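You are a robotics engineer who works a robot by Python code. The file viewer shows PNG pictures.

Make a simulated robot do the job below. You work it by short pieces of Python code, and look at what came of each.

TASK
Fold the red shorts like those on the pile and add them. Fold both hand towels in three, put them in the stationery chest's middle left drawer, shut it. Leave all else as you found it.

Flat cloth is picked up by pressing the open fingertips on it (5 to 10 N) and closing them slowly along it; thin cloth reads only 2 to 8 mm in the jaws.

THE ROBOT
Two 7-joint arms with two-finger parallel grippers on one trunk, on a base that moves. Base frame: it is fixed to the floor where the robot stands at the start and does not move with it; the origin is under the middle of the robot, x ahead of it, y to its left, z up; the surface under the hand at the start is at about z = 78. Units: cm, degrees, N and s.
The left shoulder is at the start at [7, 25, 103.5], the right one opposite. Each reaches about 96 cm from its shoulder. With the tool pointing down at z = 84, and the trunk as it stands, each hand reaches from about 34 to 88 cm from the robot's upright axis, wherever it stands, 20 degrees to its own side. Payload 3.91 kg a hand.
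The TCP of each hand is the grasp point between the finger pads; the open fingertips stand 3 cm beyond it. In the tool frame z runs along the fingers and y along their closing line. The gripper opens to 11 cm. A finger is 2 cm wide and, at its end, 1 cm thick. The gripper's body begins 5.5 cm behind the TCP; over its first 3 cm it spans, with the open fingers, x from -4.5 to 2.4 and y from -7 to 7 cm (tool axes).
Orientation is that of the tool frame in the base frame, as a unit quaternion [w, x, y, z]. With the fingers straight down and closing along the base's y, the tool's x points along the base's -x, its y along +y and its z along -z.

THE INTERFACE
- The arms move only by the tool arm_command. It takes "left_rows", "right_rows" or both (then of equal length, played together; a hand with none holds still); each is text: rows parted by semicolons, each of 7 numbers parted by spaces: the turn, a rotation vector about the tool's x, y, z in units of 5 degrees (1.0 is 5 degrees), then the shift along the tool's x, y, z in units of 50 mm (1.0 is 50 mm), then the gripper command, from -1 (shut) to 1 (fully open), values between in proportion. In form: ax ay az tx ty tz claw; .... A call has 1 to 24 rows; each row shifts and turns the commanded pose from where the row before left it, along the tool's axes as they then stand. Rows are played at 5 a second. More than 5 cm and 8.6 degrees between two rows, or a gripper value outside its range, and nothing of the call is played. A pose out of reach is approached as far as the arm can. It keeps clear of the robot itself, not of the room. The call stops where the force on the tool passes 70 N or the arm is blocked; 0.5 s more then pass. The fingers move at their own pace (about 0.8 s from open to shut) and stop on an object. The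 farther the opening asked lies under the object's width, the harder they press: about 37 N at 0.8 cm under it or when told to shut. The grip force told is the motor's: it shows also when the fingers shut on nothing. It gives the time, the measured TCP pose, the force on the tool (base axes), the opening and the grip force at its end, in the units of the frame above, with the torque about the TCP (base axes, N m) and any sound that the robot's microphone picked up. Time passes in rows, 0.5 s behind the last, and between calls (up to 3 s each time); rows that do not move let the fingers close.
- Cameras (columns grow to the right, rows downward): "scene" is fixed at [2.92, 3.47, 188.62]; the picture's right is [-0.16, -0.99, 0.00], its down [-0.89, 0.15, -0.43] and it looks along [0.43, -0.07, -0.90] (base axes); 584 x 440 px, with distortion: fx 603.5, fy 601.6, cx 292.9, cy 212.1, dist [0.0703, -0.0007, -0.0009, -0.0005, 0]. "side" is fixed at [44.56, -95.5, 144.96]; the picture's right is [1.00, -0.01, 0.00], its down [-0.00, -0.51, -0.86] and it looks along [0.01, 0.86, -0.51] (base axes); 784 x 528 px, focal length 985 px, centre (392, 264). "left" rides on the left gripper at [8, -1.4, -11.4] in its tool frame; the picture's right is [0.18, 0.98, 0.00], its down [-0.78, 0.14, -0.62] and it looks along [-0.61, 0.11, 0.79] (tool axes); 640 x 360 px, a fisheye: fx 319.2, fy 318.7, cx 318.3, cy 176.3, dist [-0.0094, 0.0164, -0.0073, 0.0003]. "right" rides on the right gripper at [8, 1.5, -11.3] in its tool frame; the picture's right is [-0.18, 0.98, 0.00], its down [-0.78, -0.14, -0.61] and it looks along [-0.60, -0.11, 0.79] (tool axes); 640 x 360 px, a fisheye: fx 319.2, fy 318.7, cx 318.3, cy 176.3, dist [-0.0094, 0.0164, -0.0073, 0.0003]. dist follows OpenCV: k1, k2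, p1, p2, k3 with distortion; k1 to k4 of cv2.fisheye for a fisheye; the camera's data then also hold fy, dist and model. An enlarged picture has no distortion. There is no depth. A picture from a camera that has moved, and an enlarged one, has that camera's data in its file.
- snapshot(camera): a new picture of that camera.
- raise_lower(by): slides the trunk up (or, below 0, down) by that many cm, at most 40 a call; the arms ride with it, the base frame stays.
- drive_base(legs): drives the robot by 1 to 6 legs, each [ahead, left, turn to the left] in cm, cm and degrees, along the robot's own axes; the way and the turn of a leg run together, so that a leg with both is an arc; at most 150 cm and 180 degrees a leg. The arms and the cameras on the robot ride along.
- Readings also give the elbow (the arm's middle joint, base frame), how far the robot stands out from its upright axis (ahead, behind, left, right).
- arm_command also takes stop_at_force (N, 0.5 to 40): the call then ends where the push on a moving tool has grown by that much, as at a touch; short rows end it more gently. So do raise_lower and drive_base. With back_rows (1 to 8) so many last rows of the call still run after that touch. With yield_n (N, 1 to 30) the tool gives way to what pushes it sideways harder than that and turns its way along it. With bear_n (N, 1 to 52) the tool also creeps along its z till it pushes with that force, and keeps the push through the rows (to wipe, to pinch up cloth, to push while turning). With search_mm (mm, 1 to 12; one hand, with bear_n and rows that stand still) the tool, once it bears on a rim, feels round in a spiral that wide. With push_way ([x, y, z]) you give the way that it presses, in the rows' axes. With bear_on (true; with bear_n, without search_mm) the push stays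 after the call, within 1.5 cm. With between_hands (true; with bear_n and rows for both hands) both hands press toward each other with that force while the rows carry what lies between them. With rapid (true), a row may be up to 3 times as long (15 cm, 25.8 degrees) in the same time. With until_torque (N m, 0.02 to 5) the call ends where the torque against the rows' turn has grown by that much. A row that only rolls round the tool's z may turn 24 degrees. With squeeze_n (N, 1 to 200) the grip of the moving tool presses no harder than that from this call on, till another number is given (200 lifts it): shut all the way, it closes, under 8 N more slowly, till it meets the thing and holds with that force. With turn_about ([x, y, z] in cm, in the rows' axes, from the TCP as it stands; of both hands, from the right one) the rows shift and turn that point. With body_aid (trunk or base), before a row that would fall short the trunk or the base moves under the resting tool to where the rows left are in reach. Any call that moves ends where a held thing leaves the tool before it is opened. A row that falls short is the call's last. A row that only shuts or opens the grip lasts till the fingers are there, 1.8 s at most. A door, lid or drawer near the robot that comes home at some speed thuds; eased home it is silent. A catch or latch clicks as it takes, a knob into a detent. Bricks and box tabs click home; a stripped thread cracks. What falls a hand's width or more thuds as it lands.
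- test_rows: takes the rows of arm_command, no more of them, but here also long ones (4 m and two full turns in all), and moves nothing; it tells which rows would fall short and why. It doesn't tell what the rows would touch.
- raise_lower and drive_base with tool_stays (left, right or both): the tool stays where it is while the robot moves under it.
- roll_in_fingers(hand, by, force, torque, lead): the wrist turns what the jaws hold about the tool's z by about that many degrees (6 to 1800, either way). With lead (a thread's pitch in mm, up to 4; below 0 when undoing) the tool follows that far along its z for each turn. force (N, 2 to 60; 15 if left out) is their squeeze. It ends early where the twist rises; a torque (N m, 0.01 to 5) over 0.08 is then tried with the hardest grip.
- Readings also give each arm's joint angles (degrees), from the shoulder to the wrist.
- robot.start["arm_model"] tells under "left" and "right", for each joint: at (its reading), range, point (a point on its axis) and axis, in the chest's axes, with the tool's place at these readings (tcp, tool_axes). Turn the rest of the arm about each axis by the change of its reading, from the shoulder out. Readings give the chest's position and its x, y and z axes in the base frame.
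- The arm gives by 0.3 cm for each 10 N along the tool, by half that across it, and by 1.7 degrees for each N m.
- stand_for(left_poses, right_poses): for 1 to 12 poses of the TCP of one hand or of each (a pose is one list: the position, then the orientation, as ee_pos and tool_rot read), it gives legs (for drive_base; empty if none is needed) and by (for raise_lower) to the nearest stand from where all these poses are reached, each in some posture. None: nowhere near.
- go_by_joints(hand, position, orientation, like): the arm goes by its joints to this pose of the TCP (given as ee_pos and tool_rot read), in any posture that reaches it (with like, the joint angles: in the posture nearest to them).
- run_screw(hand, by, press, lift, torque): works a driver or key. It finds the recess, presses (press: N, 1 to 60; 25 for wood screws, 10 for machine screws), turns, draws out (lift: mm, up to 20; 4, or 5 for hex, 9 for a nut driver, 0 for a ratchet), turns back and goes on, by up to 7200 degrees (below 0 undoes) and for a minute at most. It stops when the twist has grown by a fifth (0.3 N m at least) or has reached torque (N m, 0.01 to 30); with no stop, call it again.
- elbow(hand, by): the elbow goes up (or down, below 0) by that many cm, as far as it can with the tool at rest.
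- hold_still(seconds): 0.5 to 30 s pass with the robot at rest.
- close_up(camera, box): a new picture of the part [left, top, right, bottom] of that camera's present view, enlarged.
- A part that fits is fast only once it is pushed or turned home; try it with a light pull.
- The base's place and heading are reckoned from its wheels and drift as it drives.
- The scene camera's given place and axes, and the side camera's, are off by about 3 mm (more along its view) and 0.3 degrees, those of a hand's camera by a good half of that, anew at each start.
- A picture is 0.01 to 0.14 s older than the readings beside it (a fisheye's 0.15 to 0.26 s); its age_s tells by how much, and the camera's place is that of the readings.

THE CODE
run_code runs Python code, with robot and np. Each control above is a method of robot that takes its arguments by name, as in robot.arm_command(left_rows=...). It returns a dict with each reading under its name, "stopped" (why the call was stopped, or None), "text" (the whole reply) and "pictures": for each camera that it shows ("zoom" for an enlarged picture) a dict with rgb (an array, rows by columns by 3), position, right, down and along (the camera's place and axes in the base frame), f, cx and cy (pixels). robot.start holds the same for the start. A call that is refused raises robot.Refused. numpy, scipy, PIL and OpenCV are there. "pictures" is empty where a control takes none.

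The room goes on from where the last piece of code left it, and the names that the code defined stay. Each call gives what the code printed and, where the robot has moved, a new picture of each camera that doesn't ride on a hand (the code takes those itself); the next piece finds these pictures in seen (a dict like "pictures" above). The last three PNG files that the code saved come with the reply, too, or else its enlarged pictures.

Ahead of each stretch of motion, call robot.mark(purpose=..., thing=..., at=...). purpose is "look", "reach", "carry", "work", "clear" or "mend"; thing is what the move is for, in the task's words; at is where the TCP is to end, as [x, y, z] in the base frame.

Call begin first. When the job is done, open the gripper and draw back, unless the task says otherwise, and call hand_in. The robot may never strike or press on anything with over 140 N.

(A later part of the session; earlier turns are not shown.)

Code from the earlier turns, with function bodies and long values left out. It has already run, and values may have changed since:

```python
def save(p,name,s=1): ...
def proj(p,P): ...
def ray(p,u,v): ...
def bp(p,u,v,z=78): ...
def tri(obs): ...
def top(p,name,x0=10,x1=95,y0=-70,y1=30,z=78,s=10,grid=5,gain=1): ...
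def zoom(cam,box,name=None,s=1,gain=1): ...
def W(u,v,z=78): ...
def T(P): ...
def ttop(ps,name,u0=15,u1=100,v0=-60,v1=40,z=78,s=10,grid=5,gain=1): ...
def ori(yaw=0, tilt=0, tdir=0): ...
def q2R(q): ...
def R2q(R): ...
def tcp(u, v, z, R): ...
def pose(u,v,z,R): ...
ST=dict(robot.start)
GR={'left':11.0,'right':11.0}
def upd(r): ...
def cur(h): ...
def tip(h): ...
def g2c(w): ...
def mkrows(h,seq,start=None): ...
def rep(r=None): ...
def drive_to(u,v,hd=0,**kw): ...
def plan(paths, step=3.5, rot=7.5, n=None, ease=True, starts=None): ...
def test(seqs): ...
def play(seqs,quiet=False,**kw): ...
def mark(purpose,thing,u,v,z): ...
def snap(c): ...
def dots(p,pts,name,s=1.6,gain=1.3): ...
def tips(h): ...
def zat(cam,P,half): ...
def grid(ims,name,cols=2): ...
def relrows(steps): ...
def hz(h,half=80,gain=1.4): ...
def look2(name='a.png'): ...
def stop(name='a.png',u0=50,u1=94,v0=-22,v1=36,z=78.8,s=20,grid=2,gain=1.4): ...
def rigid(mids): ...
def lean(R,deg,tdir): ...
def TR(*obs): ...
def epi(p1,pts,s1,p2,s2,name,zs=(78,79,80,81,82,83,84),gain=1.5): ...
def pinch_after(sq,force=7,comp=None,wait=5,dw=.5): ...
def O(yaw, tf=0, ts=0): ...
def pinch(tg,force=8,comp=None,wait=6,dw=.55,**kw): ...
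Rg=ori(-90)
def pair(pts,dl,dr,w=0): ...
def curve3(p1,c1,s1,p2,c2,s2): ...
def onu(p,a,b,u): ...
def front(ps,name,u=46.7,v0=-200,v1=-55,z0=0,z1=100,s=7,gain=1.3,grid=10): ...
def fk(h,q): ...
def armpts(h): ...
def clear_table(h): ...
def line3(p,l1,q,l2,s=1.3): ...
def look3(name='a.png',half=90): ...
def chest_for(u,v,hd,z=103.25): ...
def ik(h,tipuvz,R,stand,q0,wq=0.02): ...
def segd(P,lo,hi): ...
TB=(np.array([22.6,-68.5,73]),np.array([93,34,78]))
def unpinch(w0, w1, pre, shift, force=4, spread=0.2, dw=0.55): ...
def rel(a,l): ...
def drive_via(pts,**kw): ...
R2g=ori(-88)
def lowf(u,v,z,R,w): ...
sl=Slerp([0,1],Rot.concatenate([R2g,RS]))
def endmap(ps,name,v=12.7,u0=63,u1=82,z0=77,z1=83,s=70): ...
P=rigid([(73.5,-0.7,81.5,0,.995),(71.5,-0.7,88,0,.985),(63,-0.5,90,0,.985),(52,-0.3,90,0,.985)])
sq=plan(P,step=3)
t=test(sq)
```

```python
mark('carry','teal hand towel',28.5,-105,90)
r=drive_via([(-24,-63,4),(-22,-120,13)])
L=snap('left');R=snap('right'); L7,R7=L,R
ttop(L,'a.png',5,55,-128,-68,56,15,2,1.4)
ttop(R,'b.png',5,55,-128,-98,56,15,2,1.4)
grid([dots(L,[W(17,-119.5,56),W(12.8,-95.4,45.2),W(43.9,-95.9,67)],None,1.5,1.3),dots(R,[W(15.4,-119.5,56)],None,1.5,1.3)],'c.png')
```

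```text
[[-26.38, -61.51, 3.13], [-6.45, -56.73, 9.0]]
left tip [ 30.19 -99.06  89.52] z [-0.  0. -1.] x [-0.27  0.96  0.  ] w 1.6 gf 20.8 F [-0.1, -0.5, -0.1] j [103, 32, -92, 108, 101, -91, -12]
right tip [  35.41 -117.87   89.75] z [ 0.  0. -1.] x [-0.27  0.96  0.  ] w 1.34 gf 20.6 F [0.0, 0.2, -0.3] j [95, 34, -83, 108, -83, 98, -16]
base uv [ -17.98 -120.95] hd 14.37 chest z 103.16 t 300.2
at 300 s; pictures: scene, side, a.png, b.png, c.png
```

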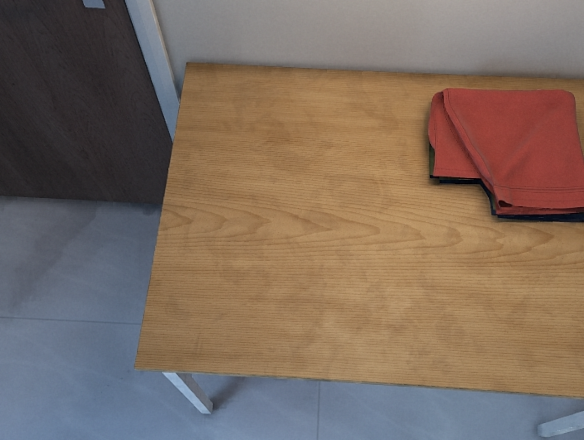

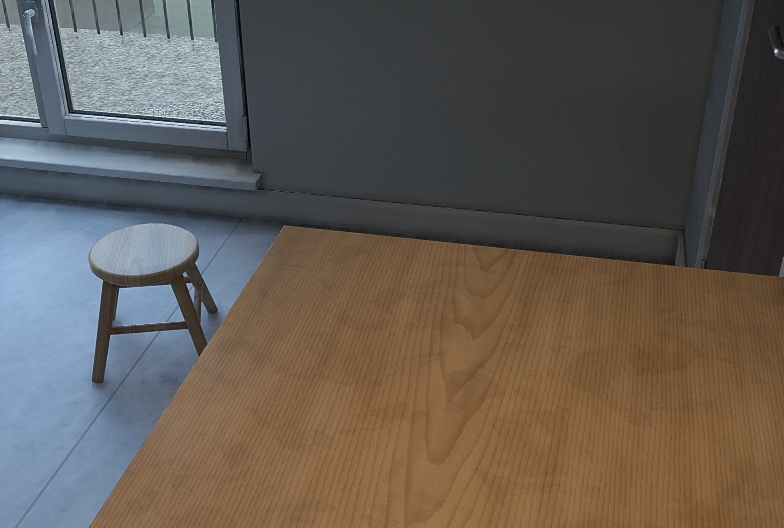

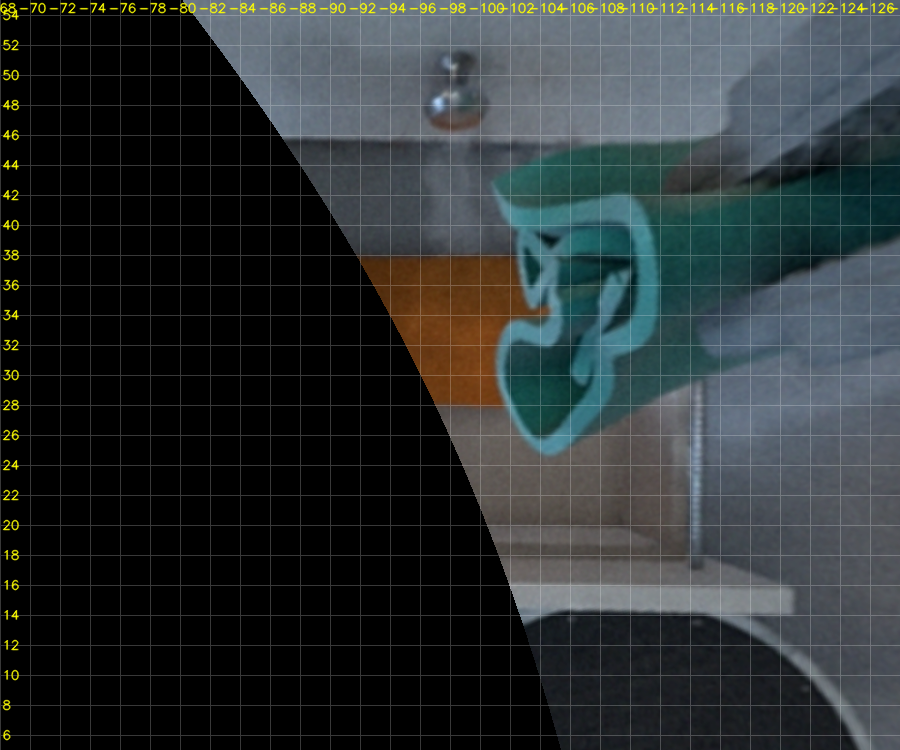

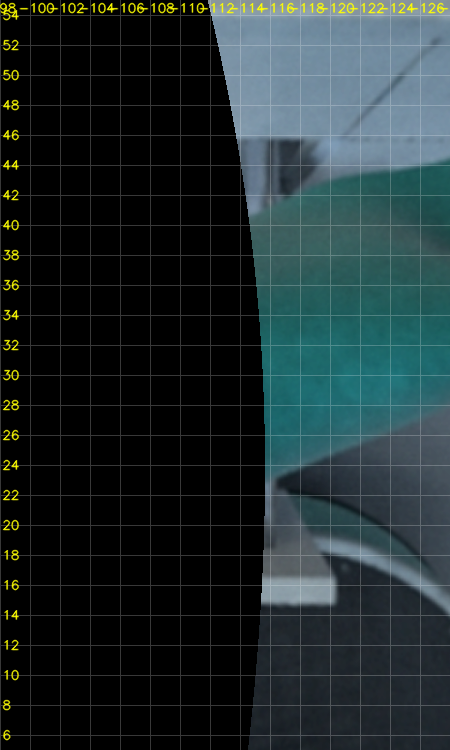

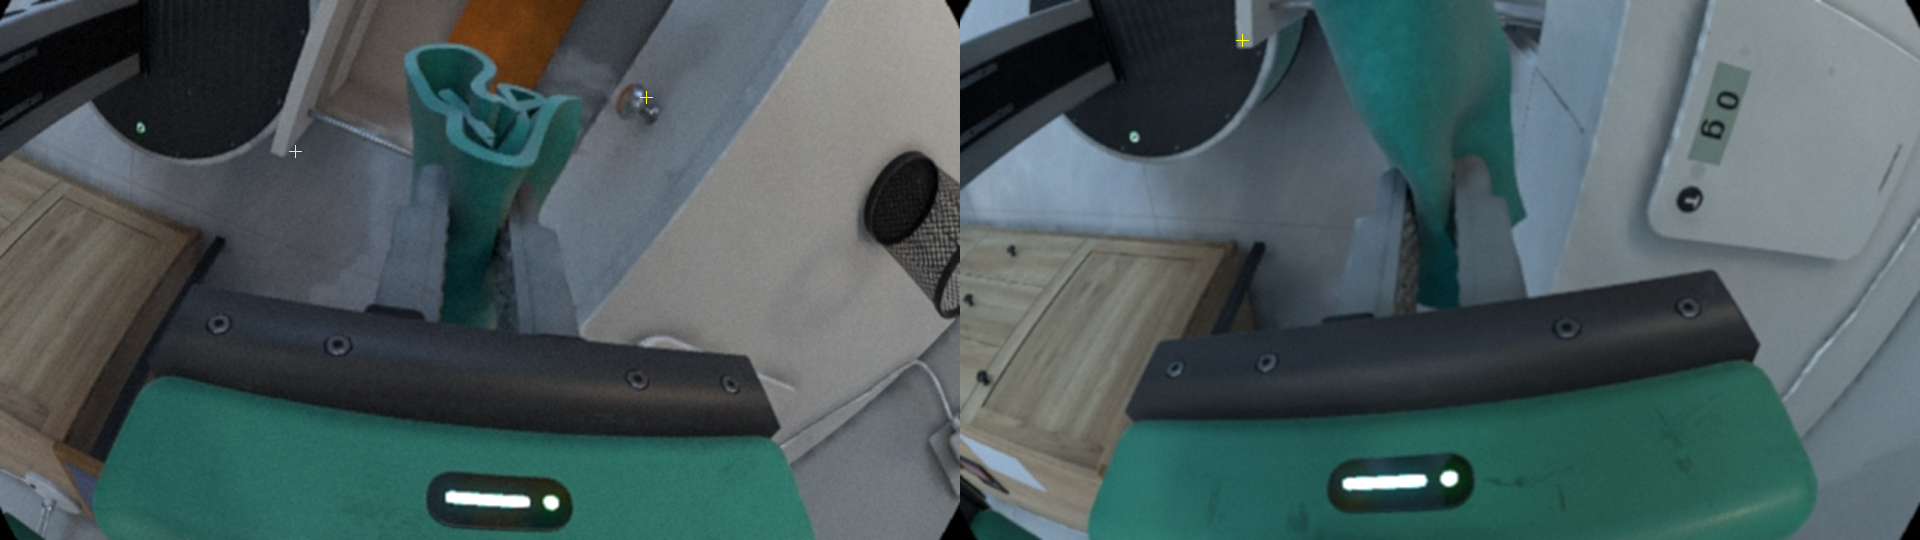

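```python
mark('carry','teal hand towel',30.3,-98.9,47)
sq=plan(rigid([(31.5,-102.5,80,-9),(30.6,-99.3,68,-15),(30.4,-98.9,58,-15.5),(30.3,-98.9,47.5,-15.5)]),step=3.6)
t=test(sq)
b=(-17.98,-120.95,14.37); q=np.array(ST['left_joint angles'])
for u,z in[(30,68),(30,58),(30,47),(36,39)]:
    q,e,P=ik('left',(u,-89.1,z),Rg,b,q,.01); print(u,z,segd(P,*TB))
if 'every row' in t['text']:
    r=play(sq); print(clear_table('left'))
    L=snap('left');R=snap('right'); L8,R8=L,R
    grid([dots(L,[],None,1.5,1.6),dots(R,[],None,1.5,1.5)],'a.png')
    ttop(L,'b.png',16,52,-106,-78,38.4,22,2,1.8); ttop(R,'c.png',16,52,-120,-98,38.4,22,2,1.5)
```

```text
14 rows: every row is in reach
30 68 [28.1, 19.3]
30 58 [23.6, 13.5]
30 47 [18.7, 10.2]
36 39 [14.6, 11.2]
left tip [ 30.27 -89.15  47.48] z [-0.01 -0.   -1.  ] x [-0.  1. -0.] w 1.59 gf 21.1 F [0.0, -1.0, -0.3] j [67, 34, -109, 87, 70, -59, -42]
right tip [  30.33 -108.72   47.59] z [ 0. -0. -1.] x [-0.  1. -0.] w 1.33 gf 20.1 F [-0.1, 0.2, 0.0] j [63, 14, -105, 85, -116, 68, 3]
base uv [ -17.98 -120.96] hd 14.37 chest z 103.17 t 304.2
(array([  7.8, -67. ,  89.3]), [18.7, 10.0, 20.6])
at 304 s; pictures: scene, side, a.png, b.png, c.png
```

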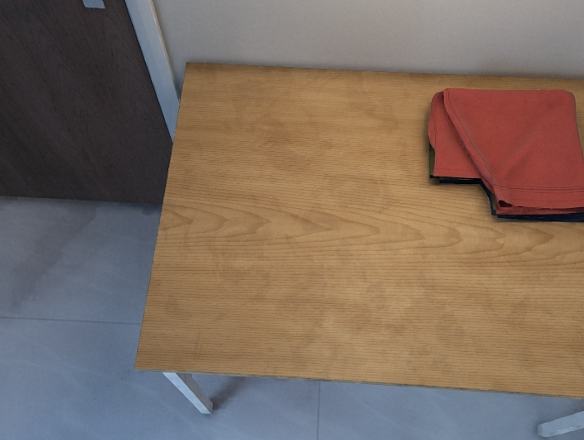

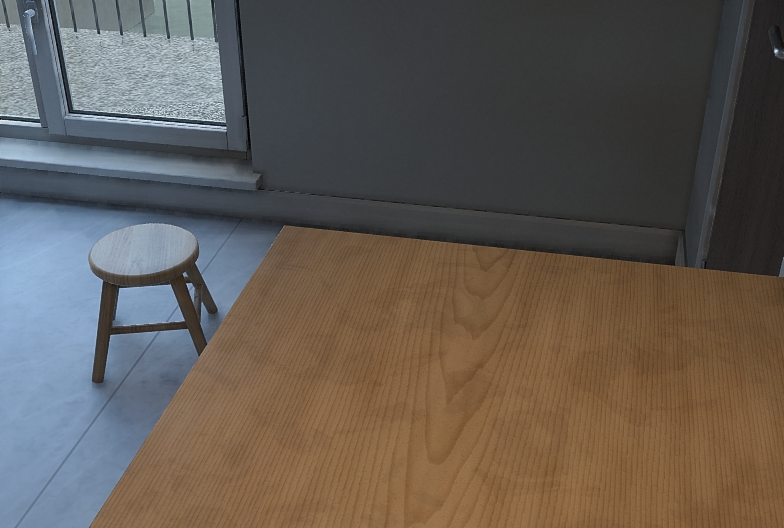

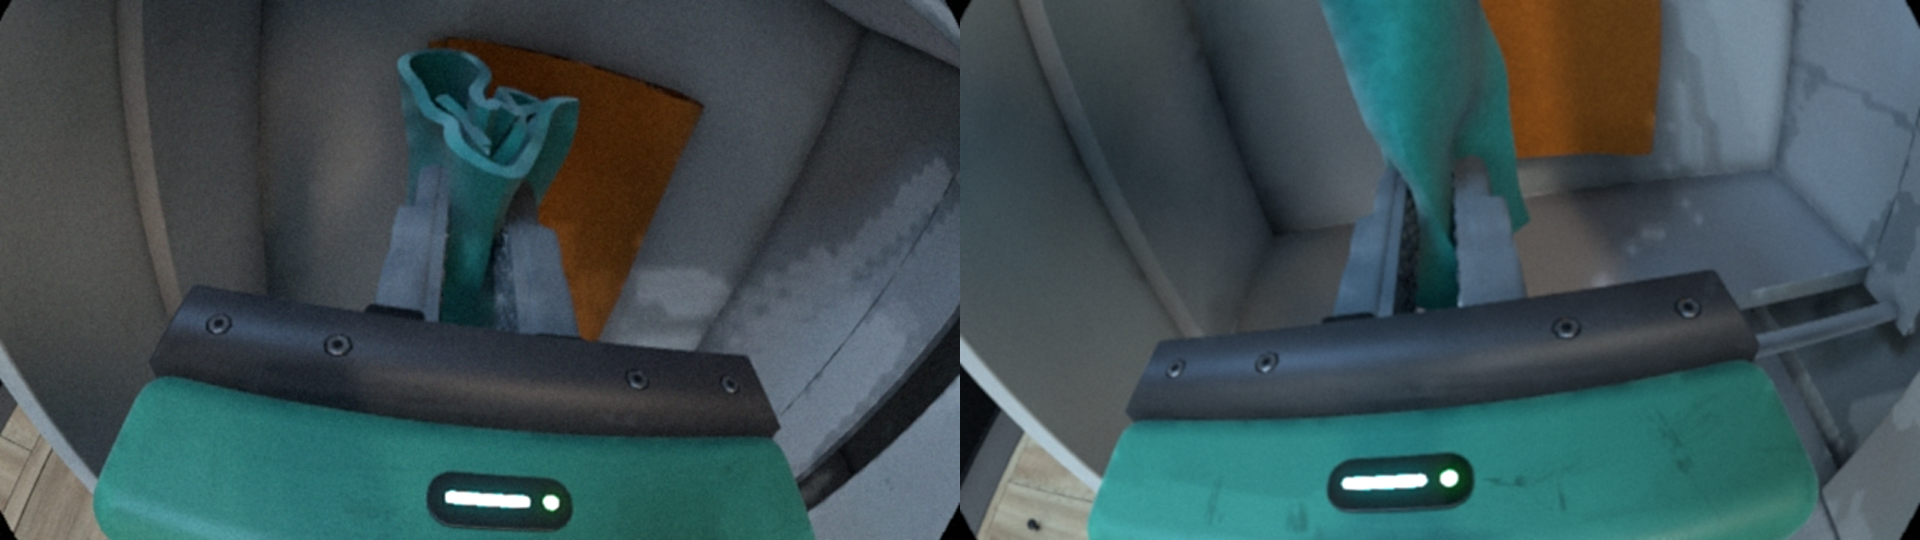

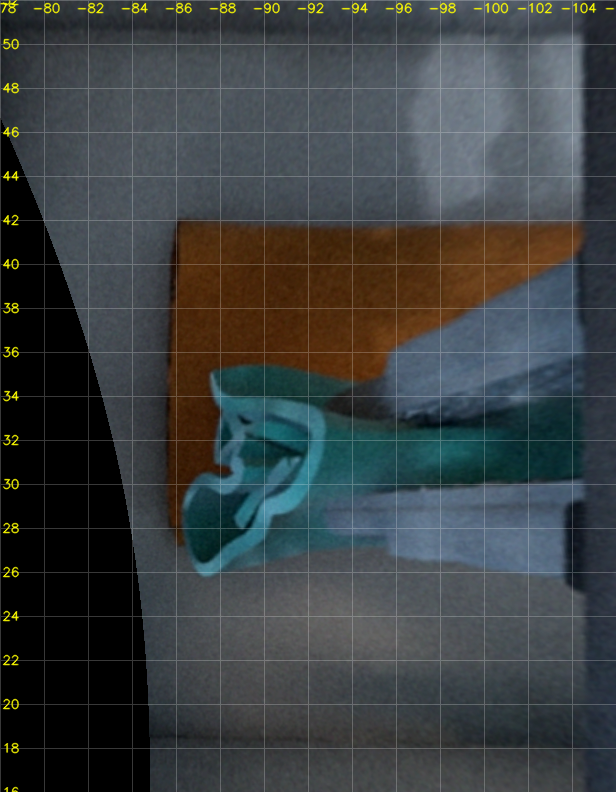

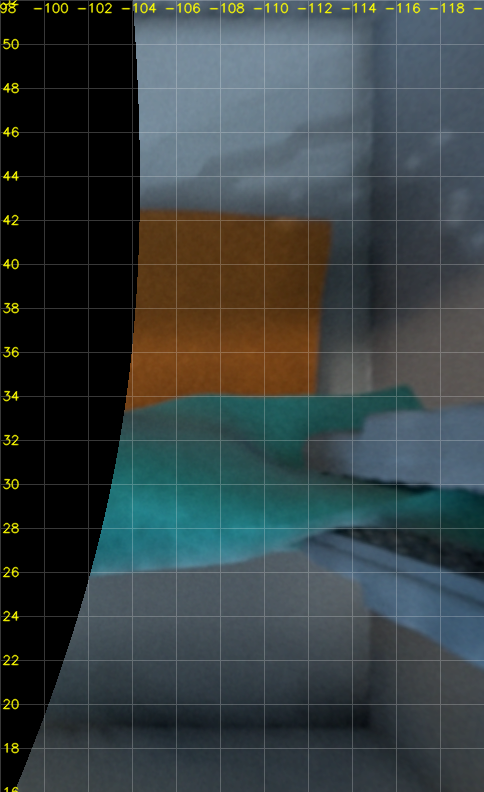

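```python
mark('carry','teal hand towel',34.2,-99,40)
sq=plan(rigid([(30.7,-99,44.3,0),(31.8,-99,43.0,0),(33.4,-99,42.1,0),(34.9,-99,41.6,0),(34.7,-99,40.7,0),(34.2,-99,39.9,0)]),step=1.1)
t=test(sq)
if 'every row' in t['text']:
    r=play(sq); print(clear_table('left'))
    grid([dots(snap('left'),[],None,1.5,1.7),dots(snap('right'),[],None,1.5,1.5)],'a.png')
    zoom('left',[200,10,460,200],'b.png',1.4,2.0); zoom('right',[180,0,460,210],'c.png',1.4,1.6)
```

```text
11 rows: every row is in reach
left tip [ 34.25 -89.14  39.85] z [-0. -0. -1.] x [ 0.  1. -0.] w 1.59 gf 20.5 F [0.6, -1.5, 1.9] j [61, 24, -109, 68, 74, -53, -51]
right tip [  34.28 -108.75   40.06] z [ 0. -0. -1.] x [-0.  1. -0.] w 1.33 gf 19.8 F [0.7, 0.2, 1.0] j [57, 10, -105, 67, -115, 60, -7]
base uv [ -17.98 -120.96] hd 14.37 chest z 103.21 t 307.1
(array([ 10.1, -72.5,  84.8]), [14.8, 10.4, 20.7])
at 307 s; pictures: scene, side, a.png, b.png, c.png
```

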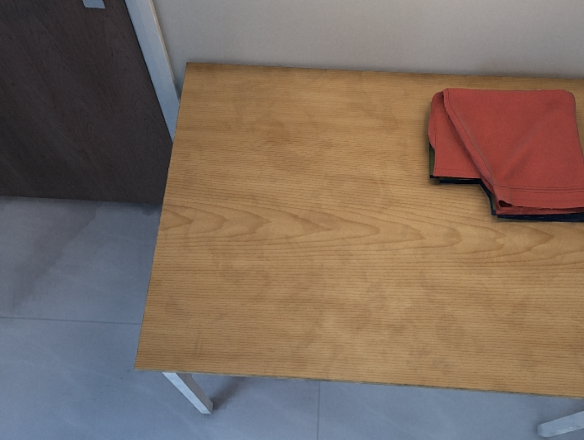

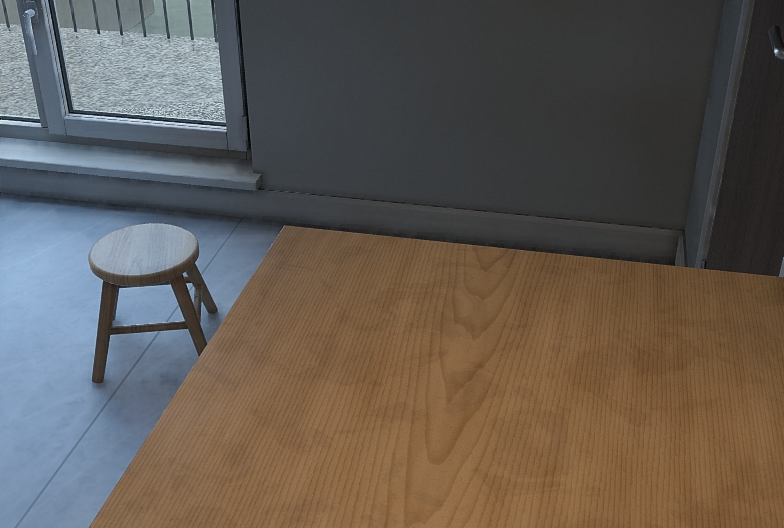

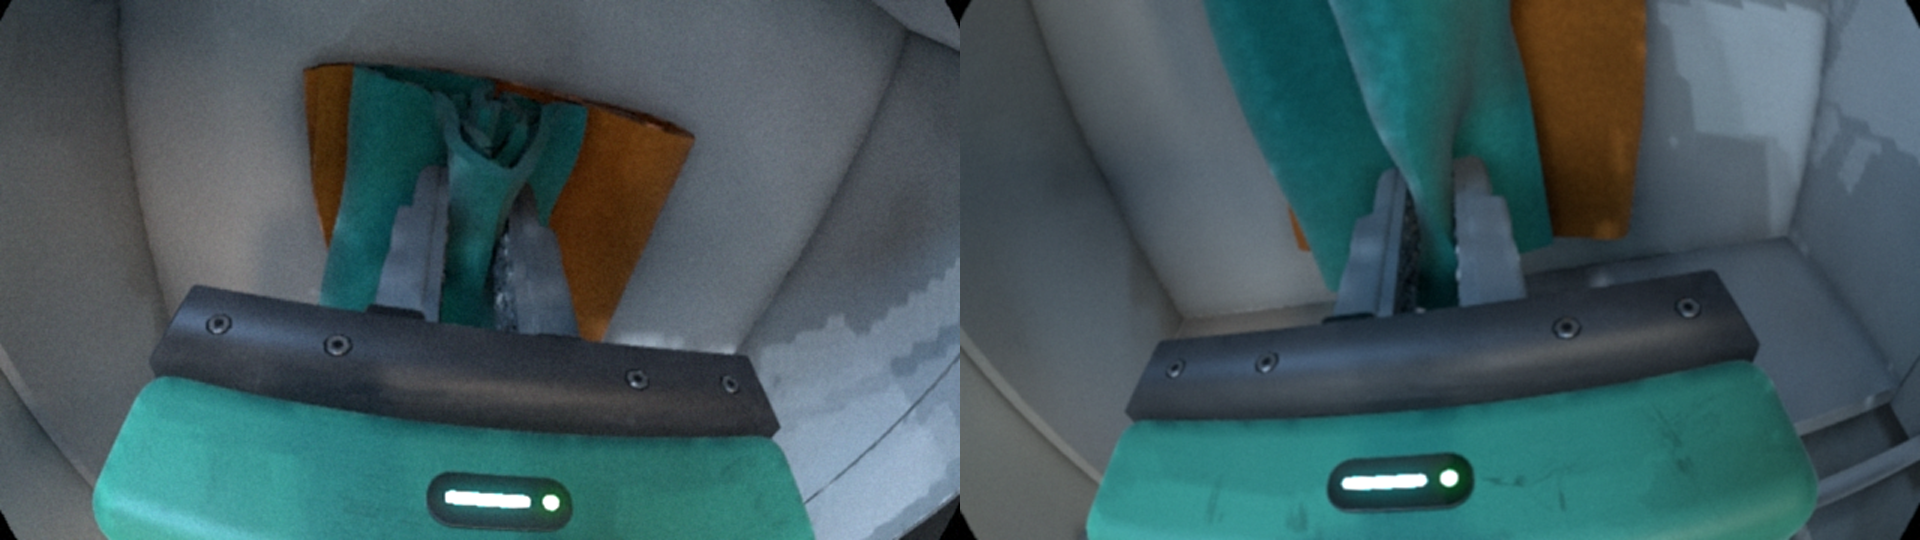

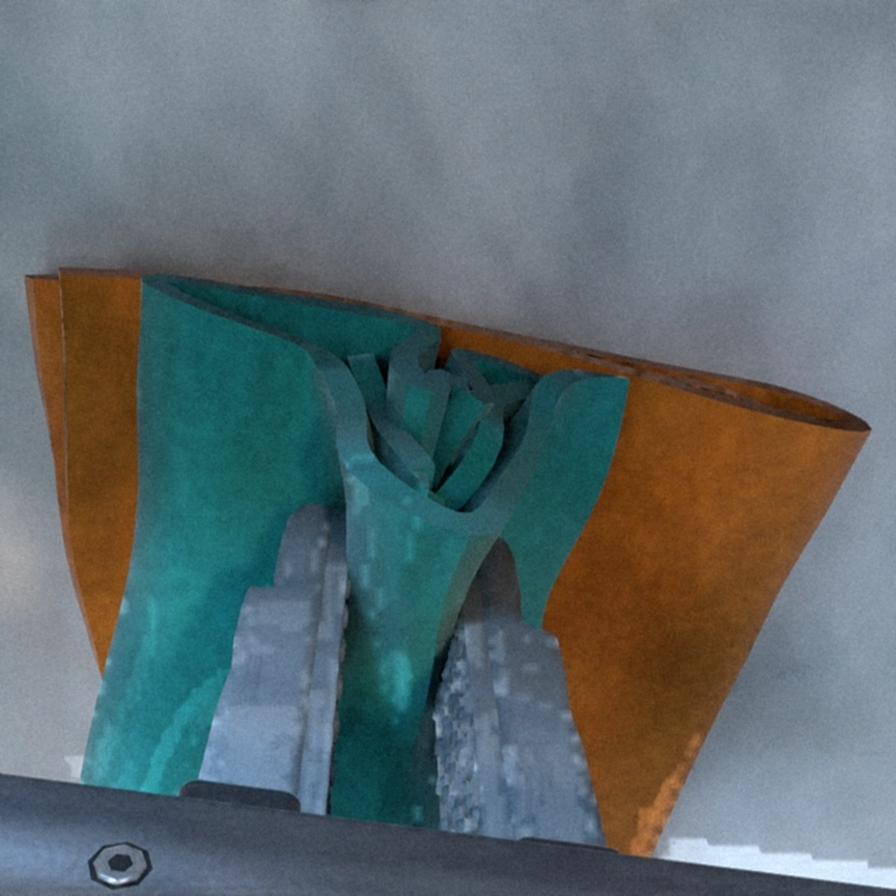

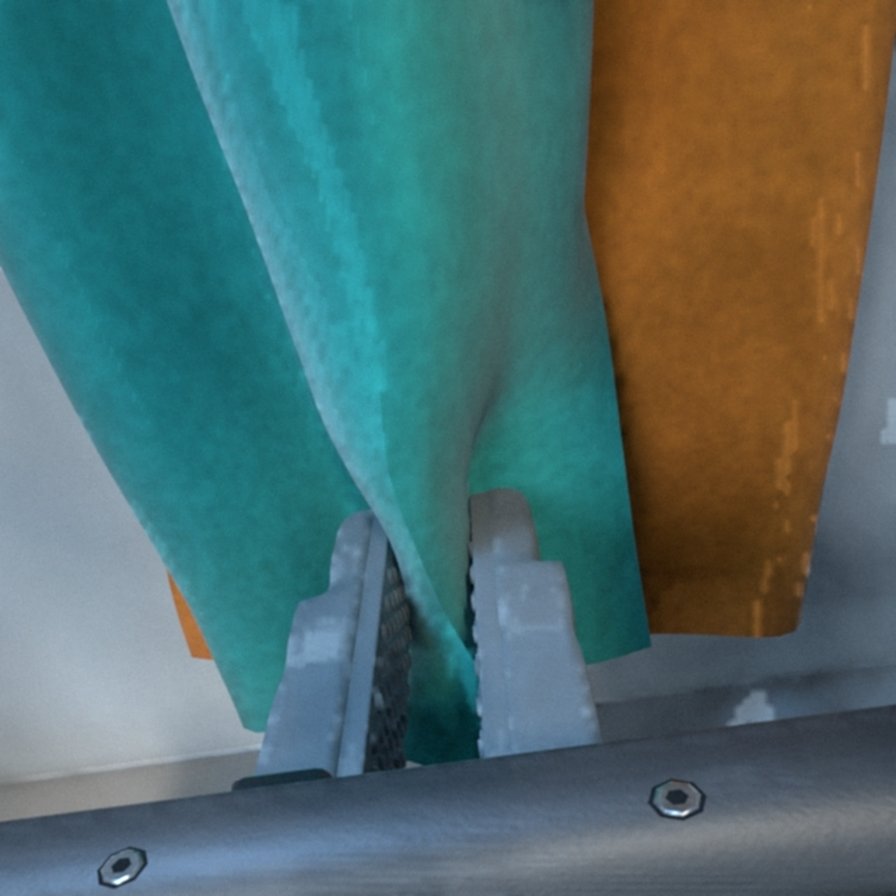

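```python
mark('work','teal hand towel',36,-99,38.6)
n=14; rows={}
for h,sx,w0 in(('left',1,1.6),('right',-1,1.35)):
    ws=np.linspace(w0,8.2,n+1); st=[(0,0,.35,0),(0,0,.35,0)]+[(0,0,0,0)]*4
    st+=[(sx*.2/n,1.8/n,0,ws[i+1]) for i in range(n)]+[(0,0,0,8.2)]*2
    rows[h+'_rows']=relrows(st); GR[h]=8.2
r=upd(robot.arm_command(**rows,bear_n=4.5)); rep(r)
grid([dots(snap('left'),[],None,1.5,1.7),dots(snap('right'),[],None,1.5,1.5)],'a.png')
zoom('left',[170,10,490,210],'b.png',1.4,2.0); zoom('right',[170,0,500,230],'c.png',1.4,1.6)
```

```text
left tip [ 36.   -88.99  38.4 ] z [-0.01 -0.   -1.  ] x [-0.  1. -0.] w 8.2 gf 0.1 F [0.0, -1.1, 2.0] j [60, 21, -107, 60, 76, -53, -56]
right tip [  35.99 -108.84   38.7 ] z [-0.01  0.   -1.  ] x [0. 1. 0.] w 8.23 gf 0.1 F [-0.9, 0.4, 2.8] j [56, 8, -105, 61, -113, 59, -12]
base uv [ -17.98 -120.96] hd 14.37 chest z 103.2 t 312.0
at 312 s; pictures: scene, side, a.png, b.png, c.png
```

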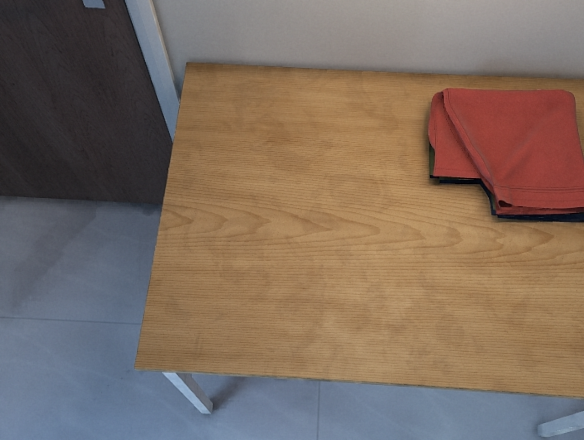

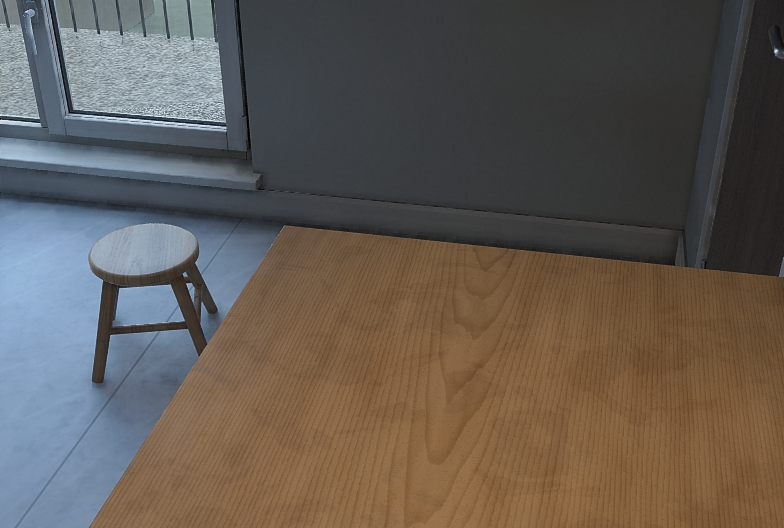

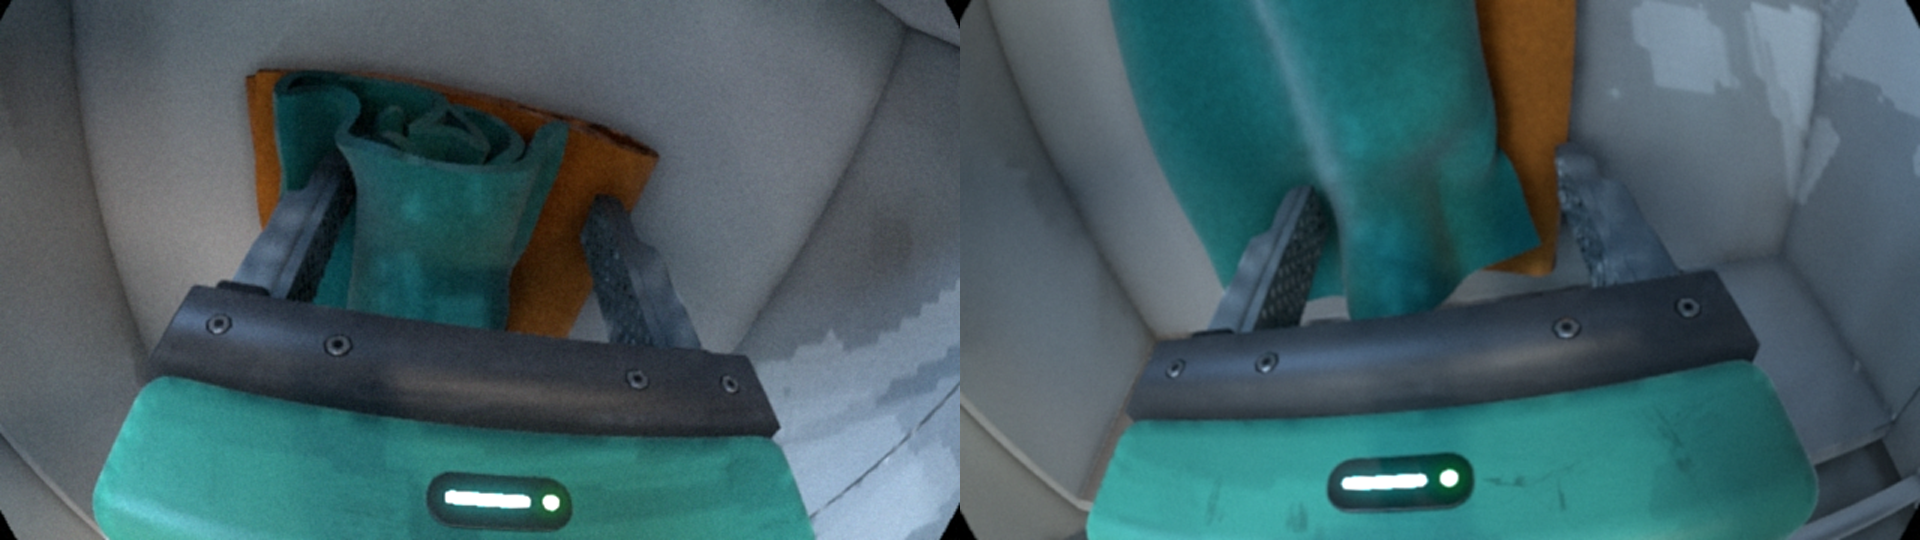

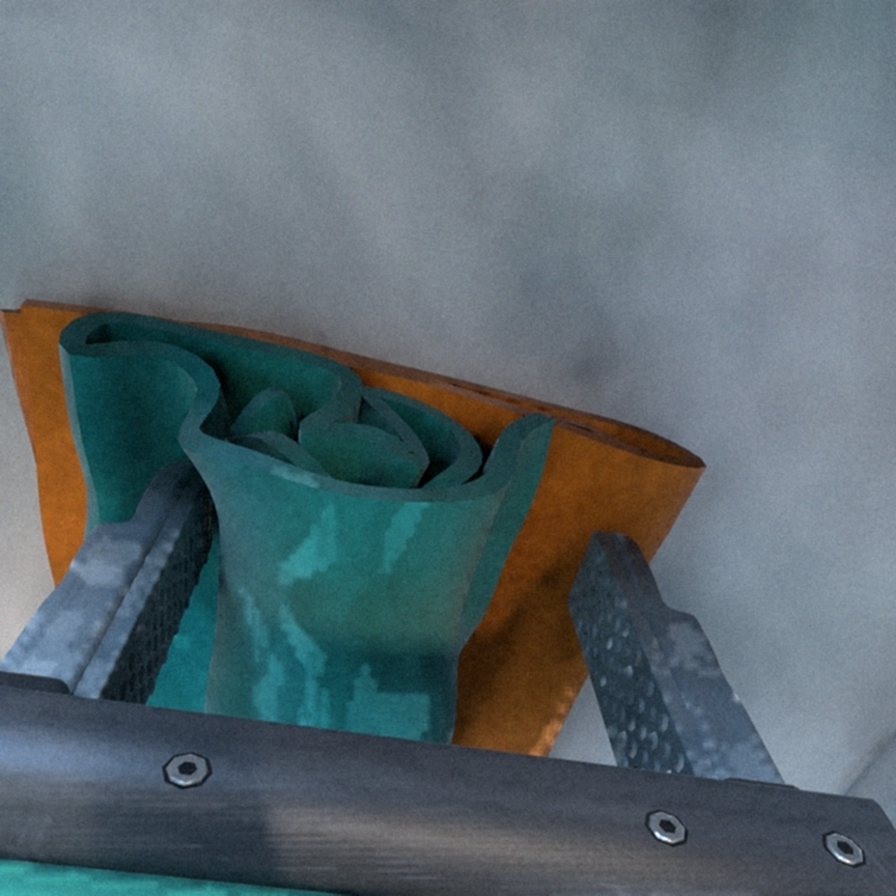

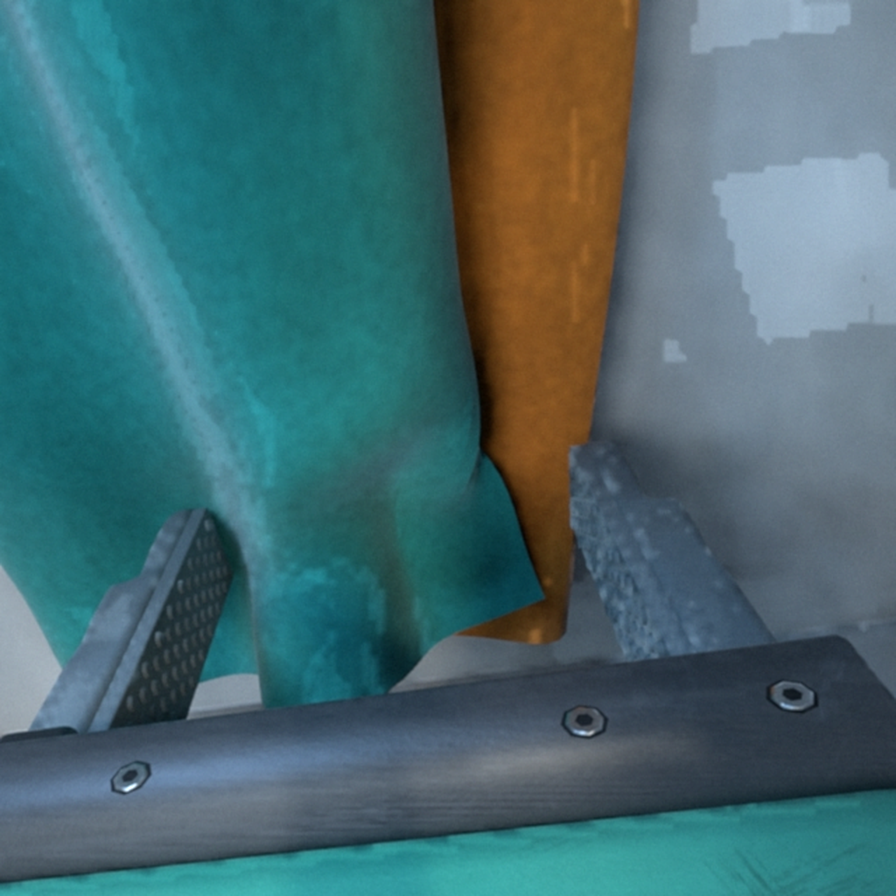

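```python
L=snap('left');R=snap('right'); L9,R9=L,R
ZL=zoom('left',[160,20,460,200]); ZR=zoom('right',[130,0,440,220])
ttop([L,ZL],'a.png',22,46,-98,-82,39,36,1,2.0); ttop([R,ZR],'b.png',22,46,-116,-100,39,36,1,1.6)
endmap([L,ZL],'c.png',v=-85.9,u0=24,u1=44,z0=35,z1=46,s=60)
```

```text
at 312 s; pictures: a.png, b.png, c.png
```

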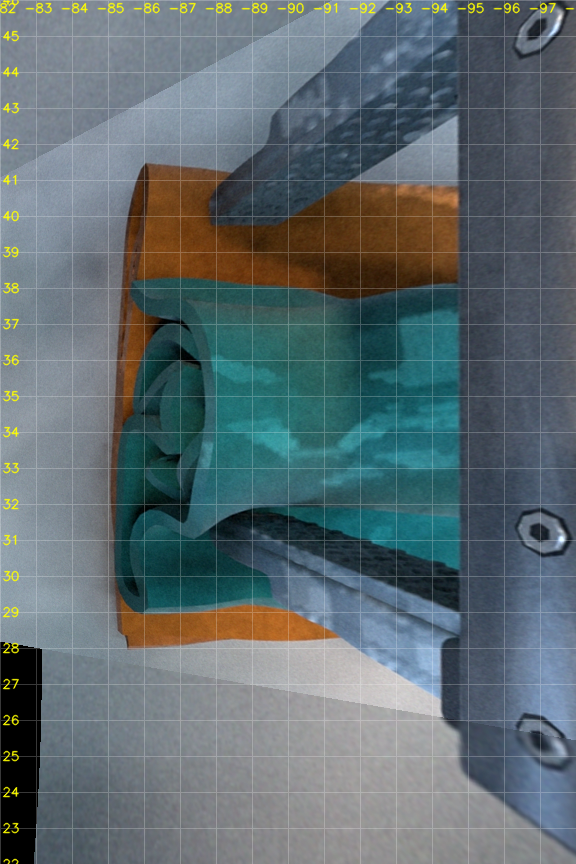

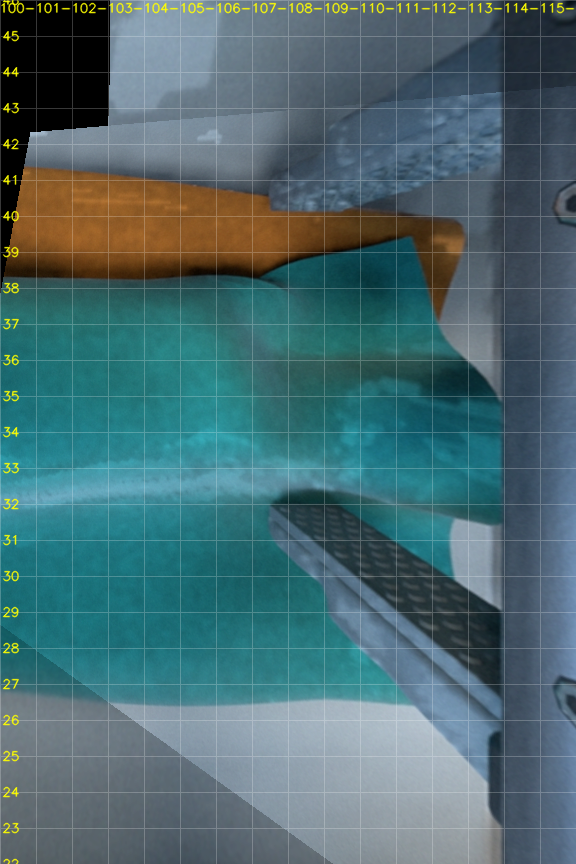

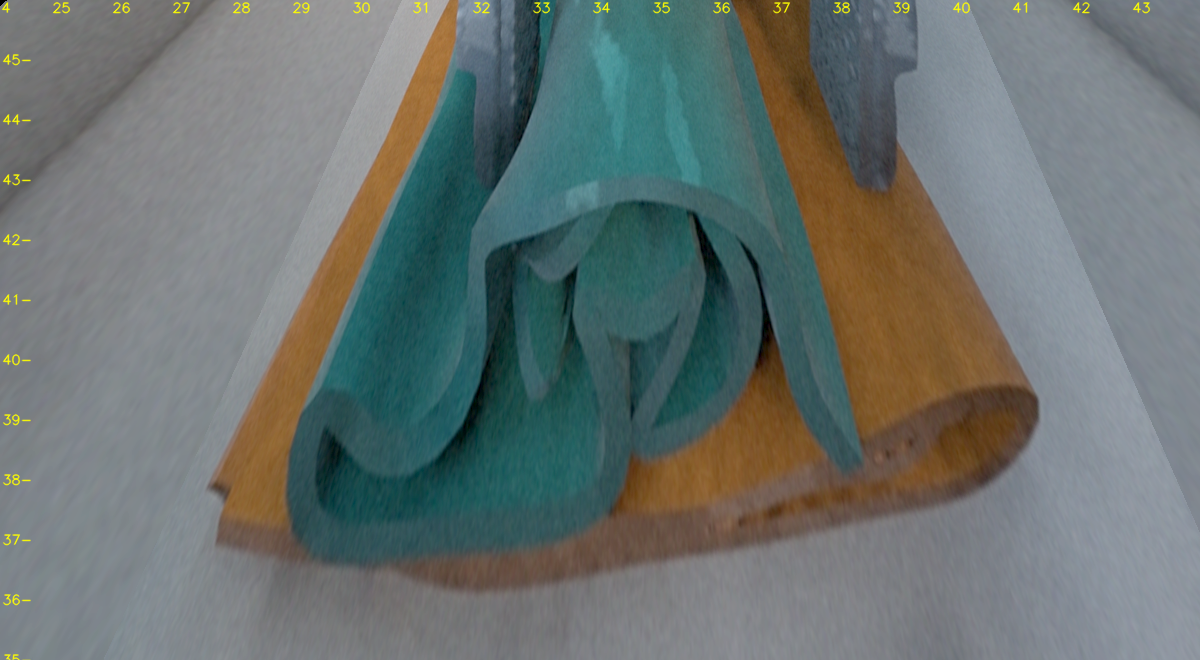

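```python
mark('mend','teal hand towel',33,-99,39)
P={'left':[(36.0,-89.0,39.4,Rg,8.2),(35.3,-89.05,39.3,Rg,6.8),(34.4,-89.1,38.95,Rg,5.0),(33.0,-89.1,38.9,Rg,2.2)],
   'right':[(36.0,-108.85,39.7,Rg,8.2),(35.3,-108.8,39.5,Rg,6.8),(34.4,-108.8,39.1,Rg,5.0),(33.0,-108.75,39.0,Rg,2.2)]}
sq=plan(P,step=.5)
for h in sq:
    q,Q,w=sq[h][-1]; sq[h]+=[(q,Q,0),(q,Q,0)]
r=play(sq,squeeze_n=25)
grid([dots(snap('left'),[],None,1.5,1.7),dots(snap('right'),[],None,1.5,1.5)],'a.png')
zoom('left',[200,10,460,200],'b.png',1.4,2.0); zoom('right',[180,0,460,210],'c.png',1.4,1.6)
```

```text
left tip [ 33.07 -89.07  38.86] z [ 0.  0. -1.] x [0.01 1.   0.  ] w 1.95 gf 20.3 F [-0.2, -1.7, 0.8] j [60, 25, -108, 68, 72, -52, -51]
right tip [  33.08 -108.78   38.95] z [ 0.01 -0.   -1.  ] x [-0.  1. -0.] w 1.74 gf 20.0 F [0.2, 1.2, 1.8] j [56, 10, -106, 67, -117, 60, -6]
base uv [ -17.98 -120.96] hd 14.37 chest z 103.2 t 315.6
at 316 s; pictures: scene, side, a.png, b.png, c.png
```

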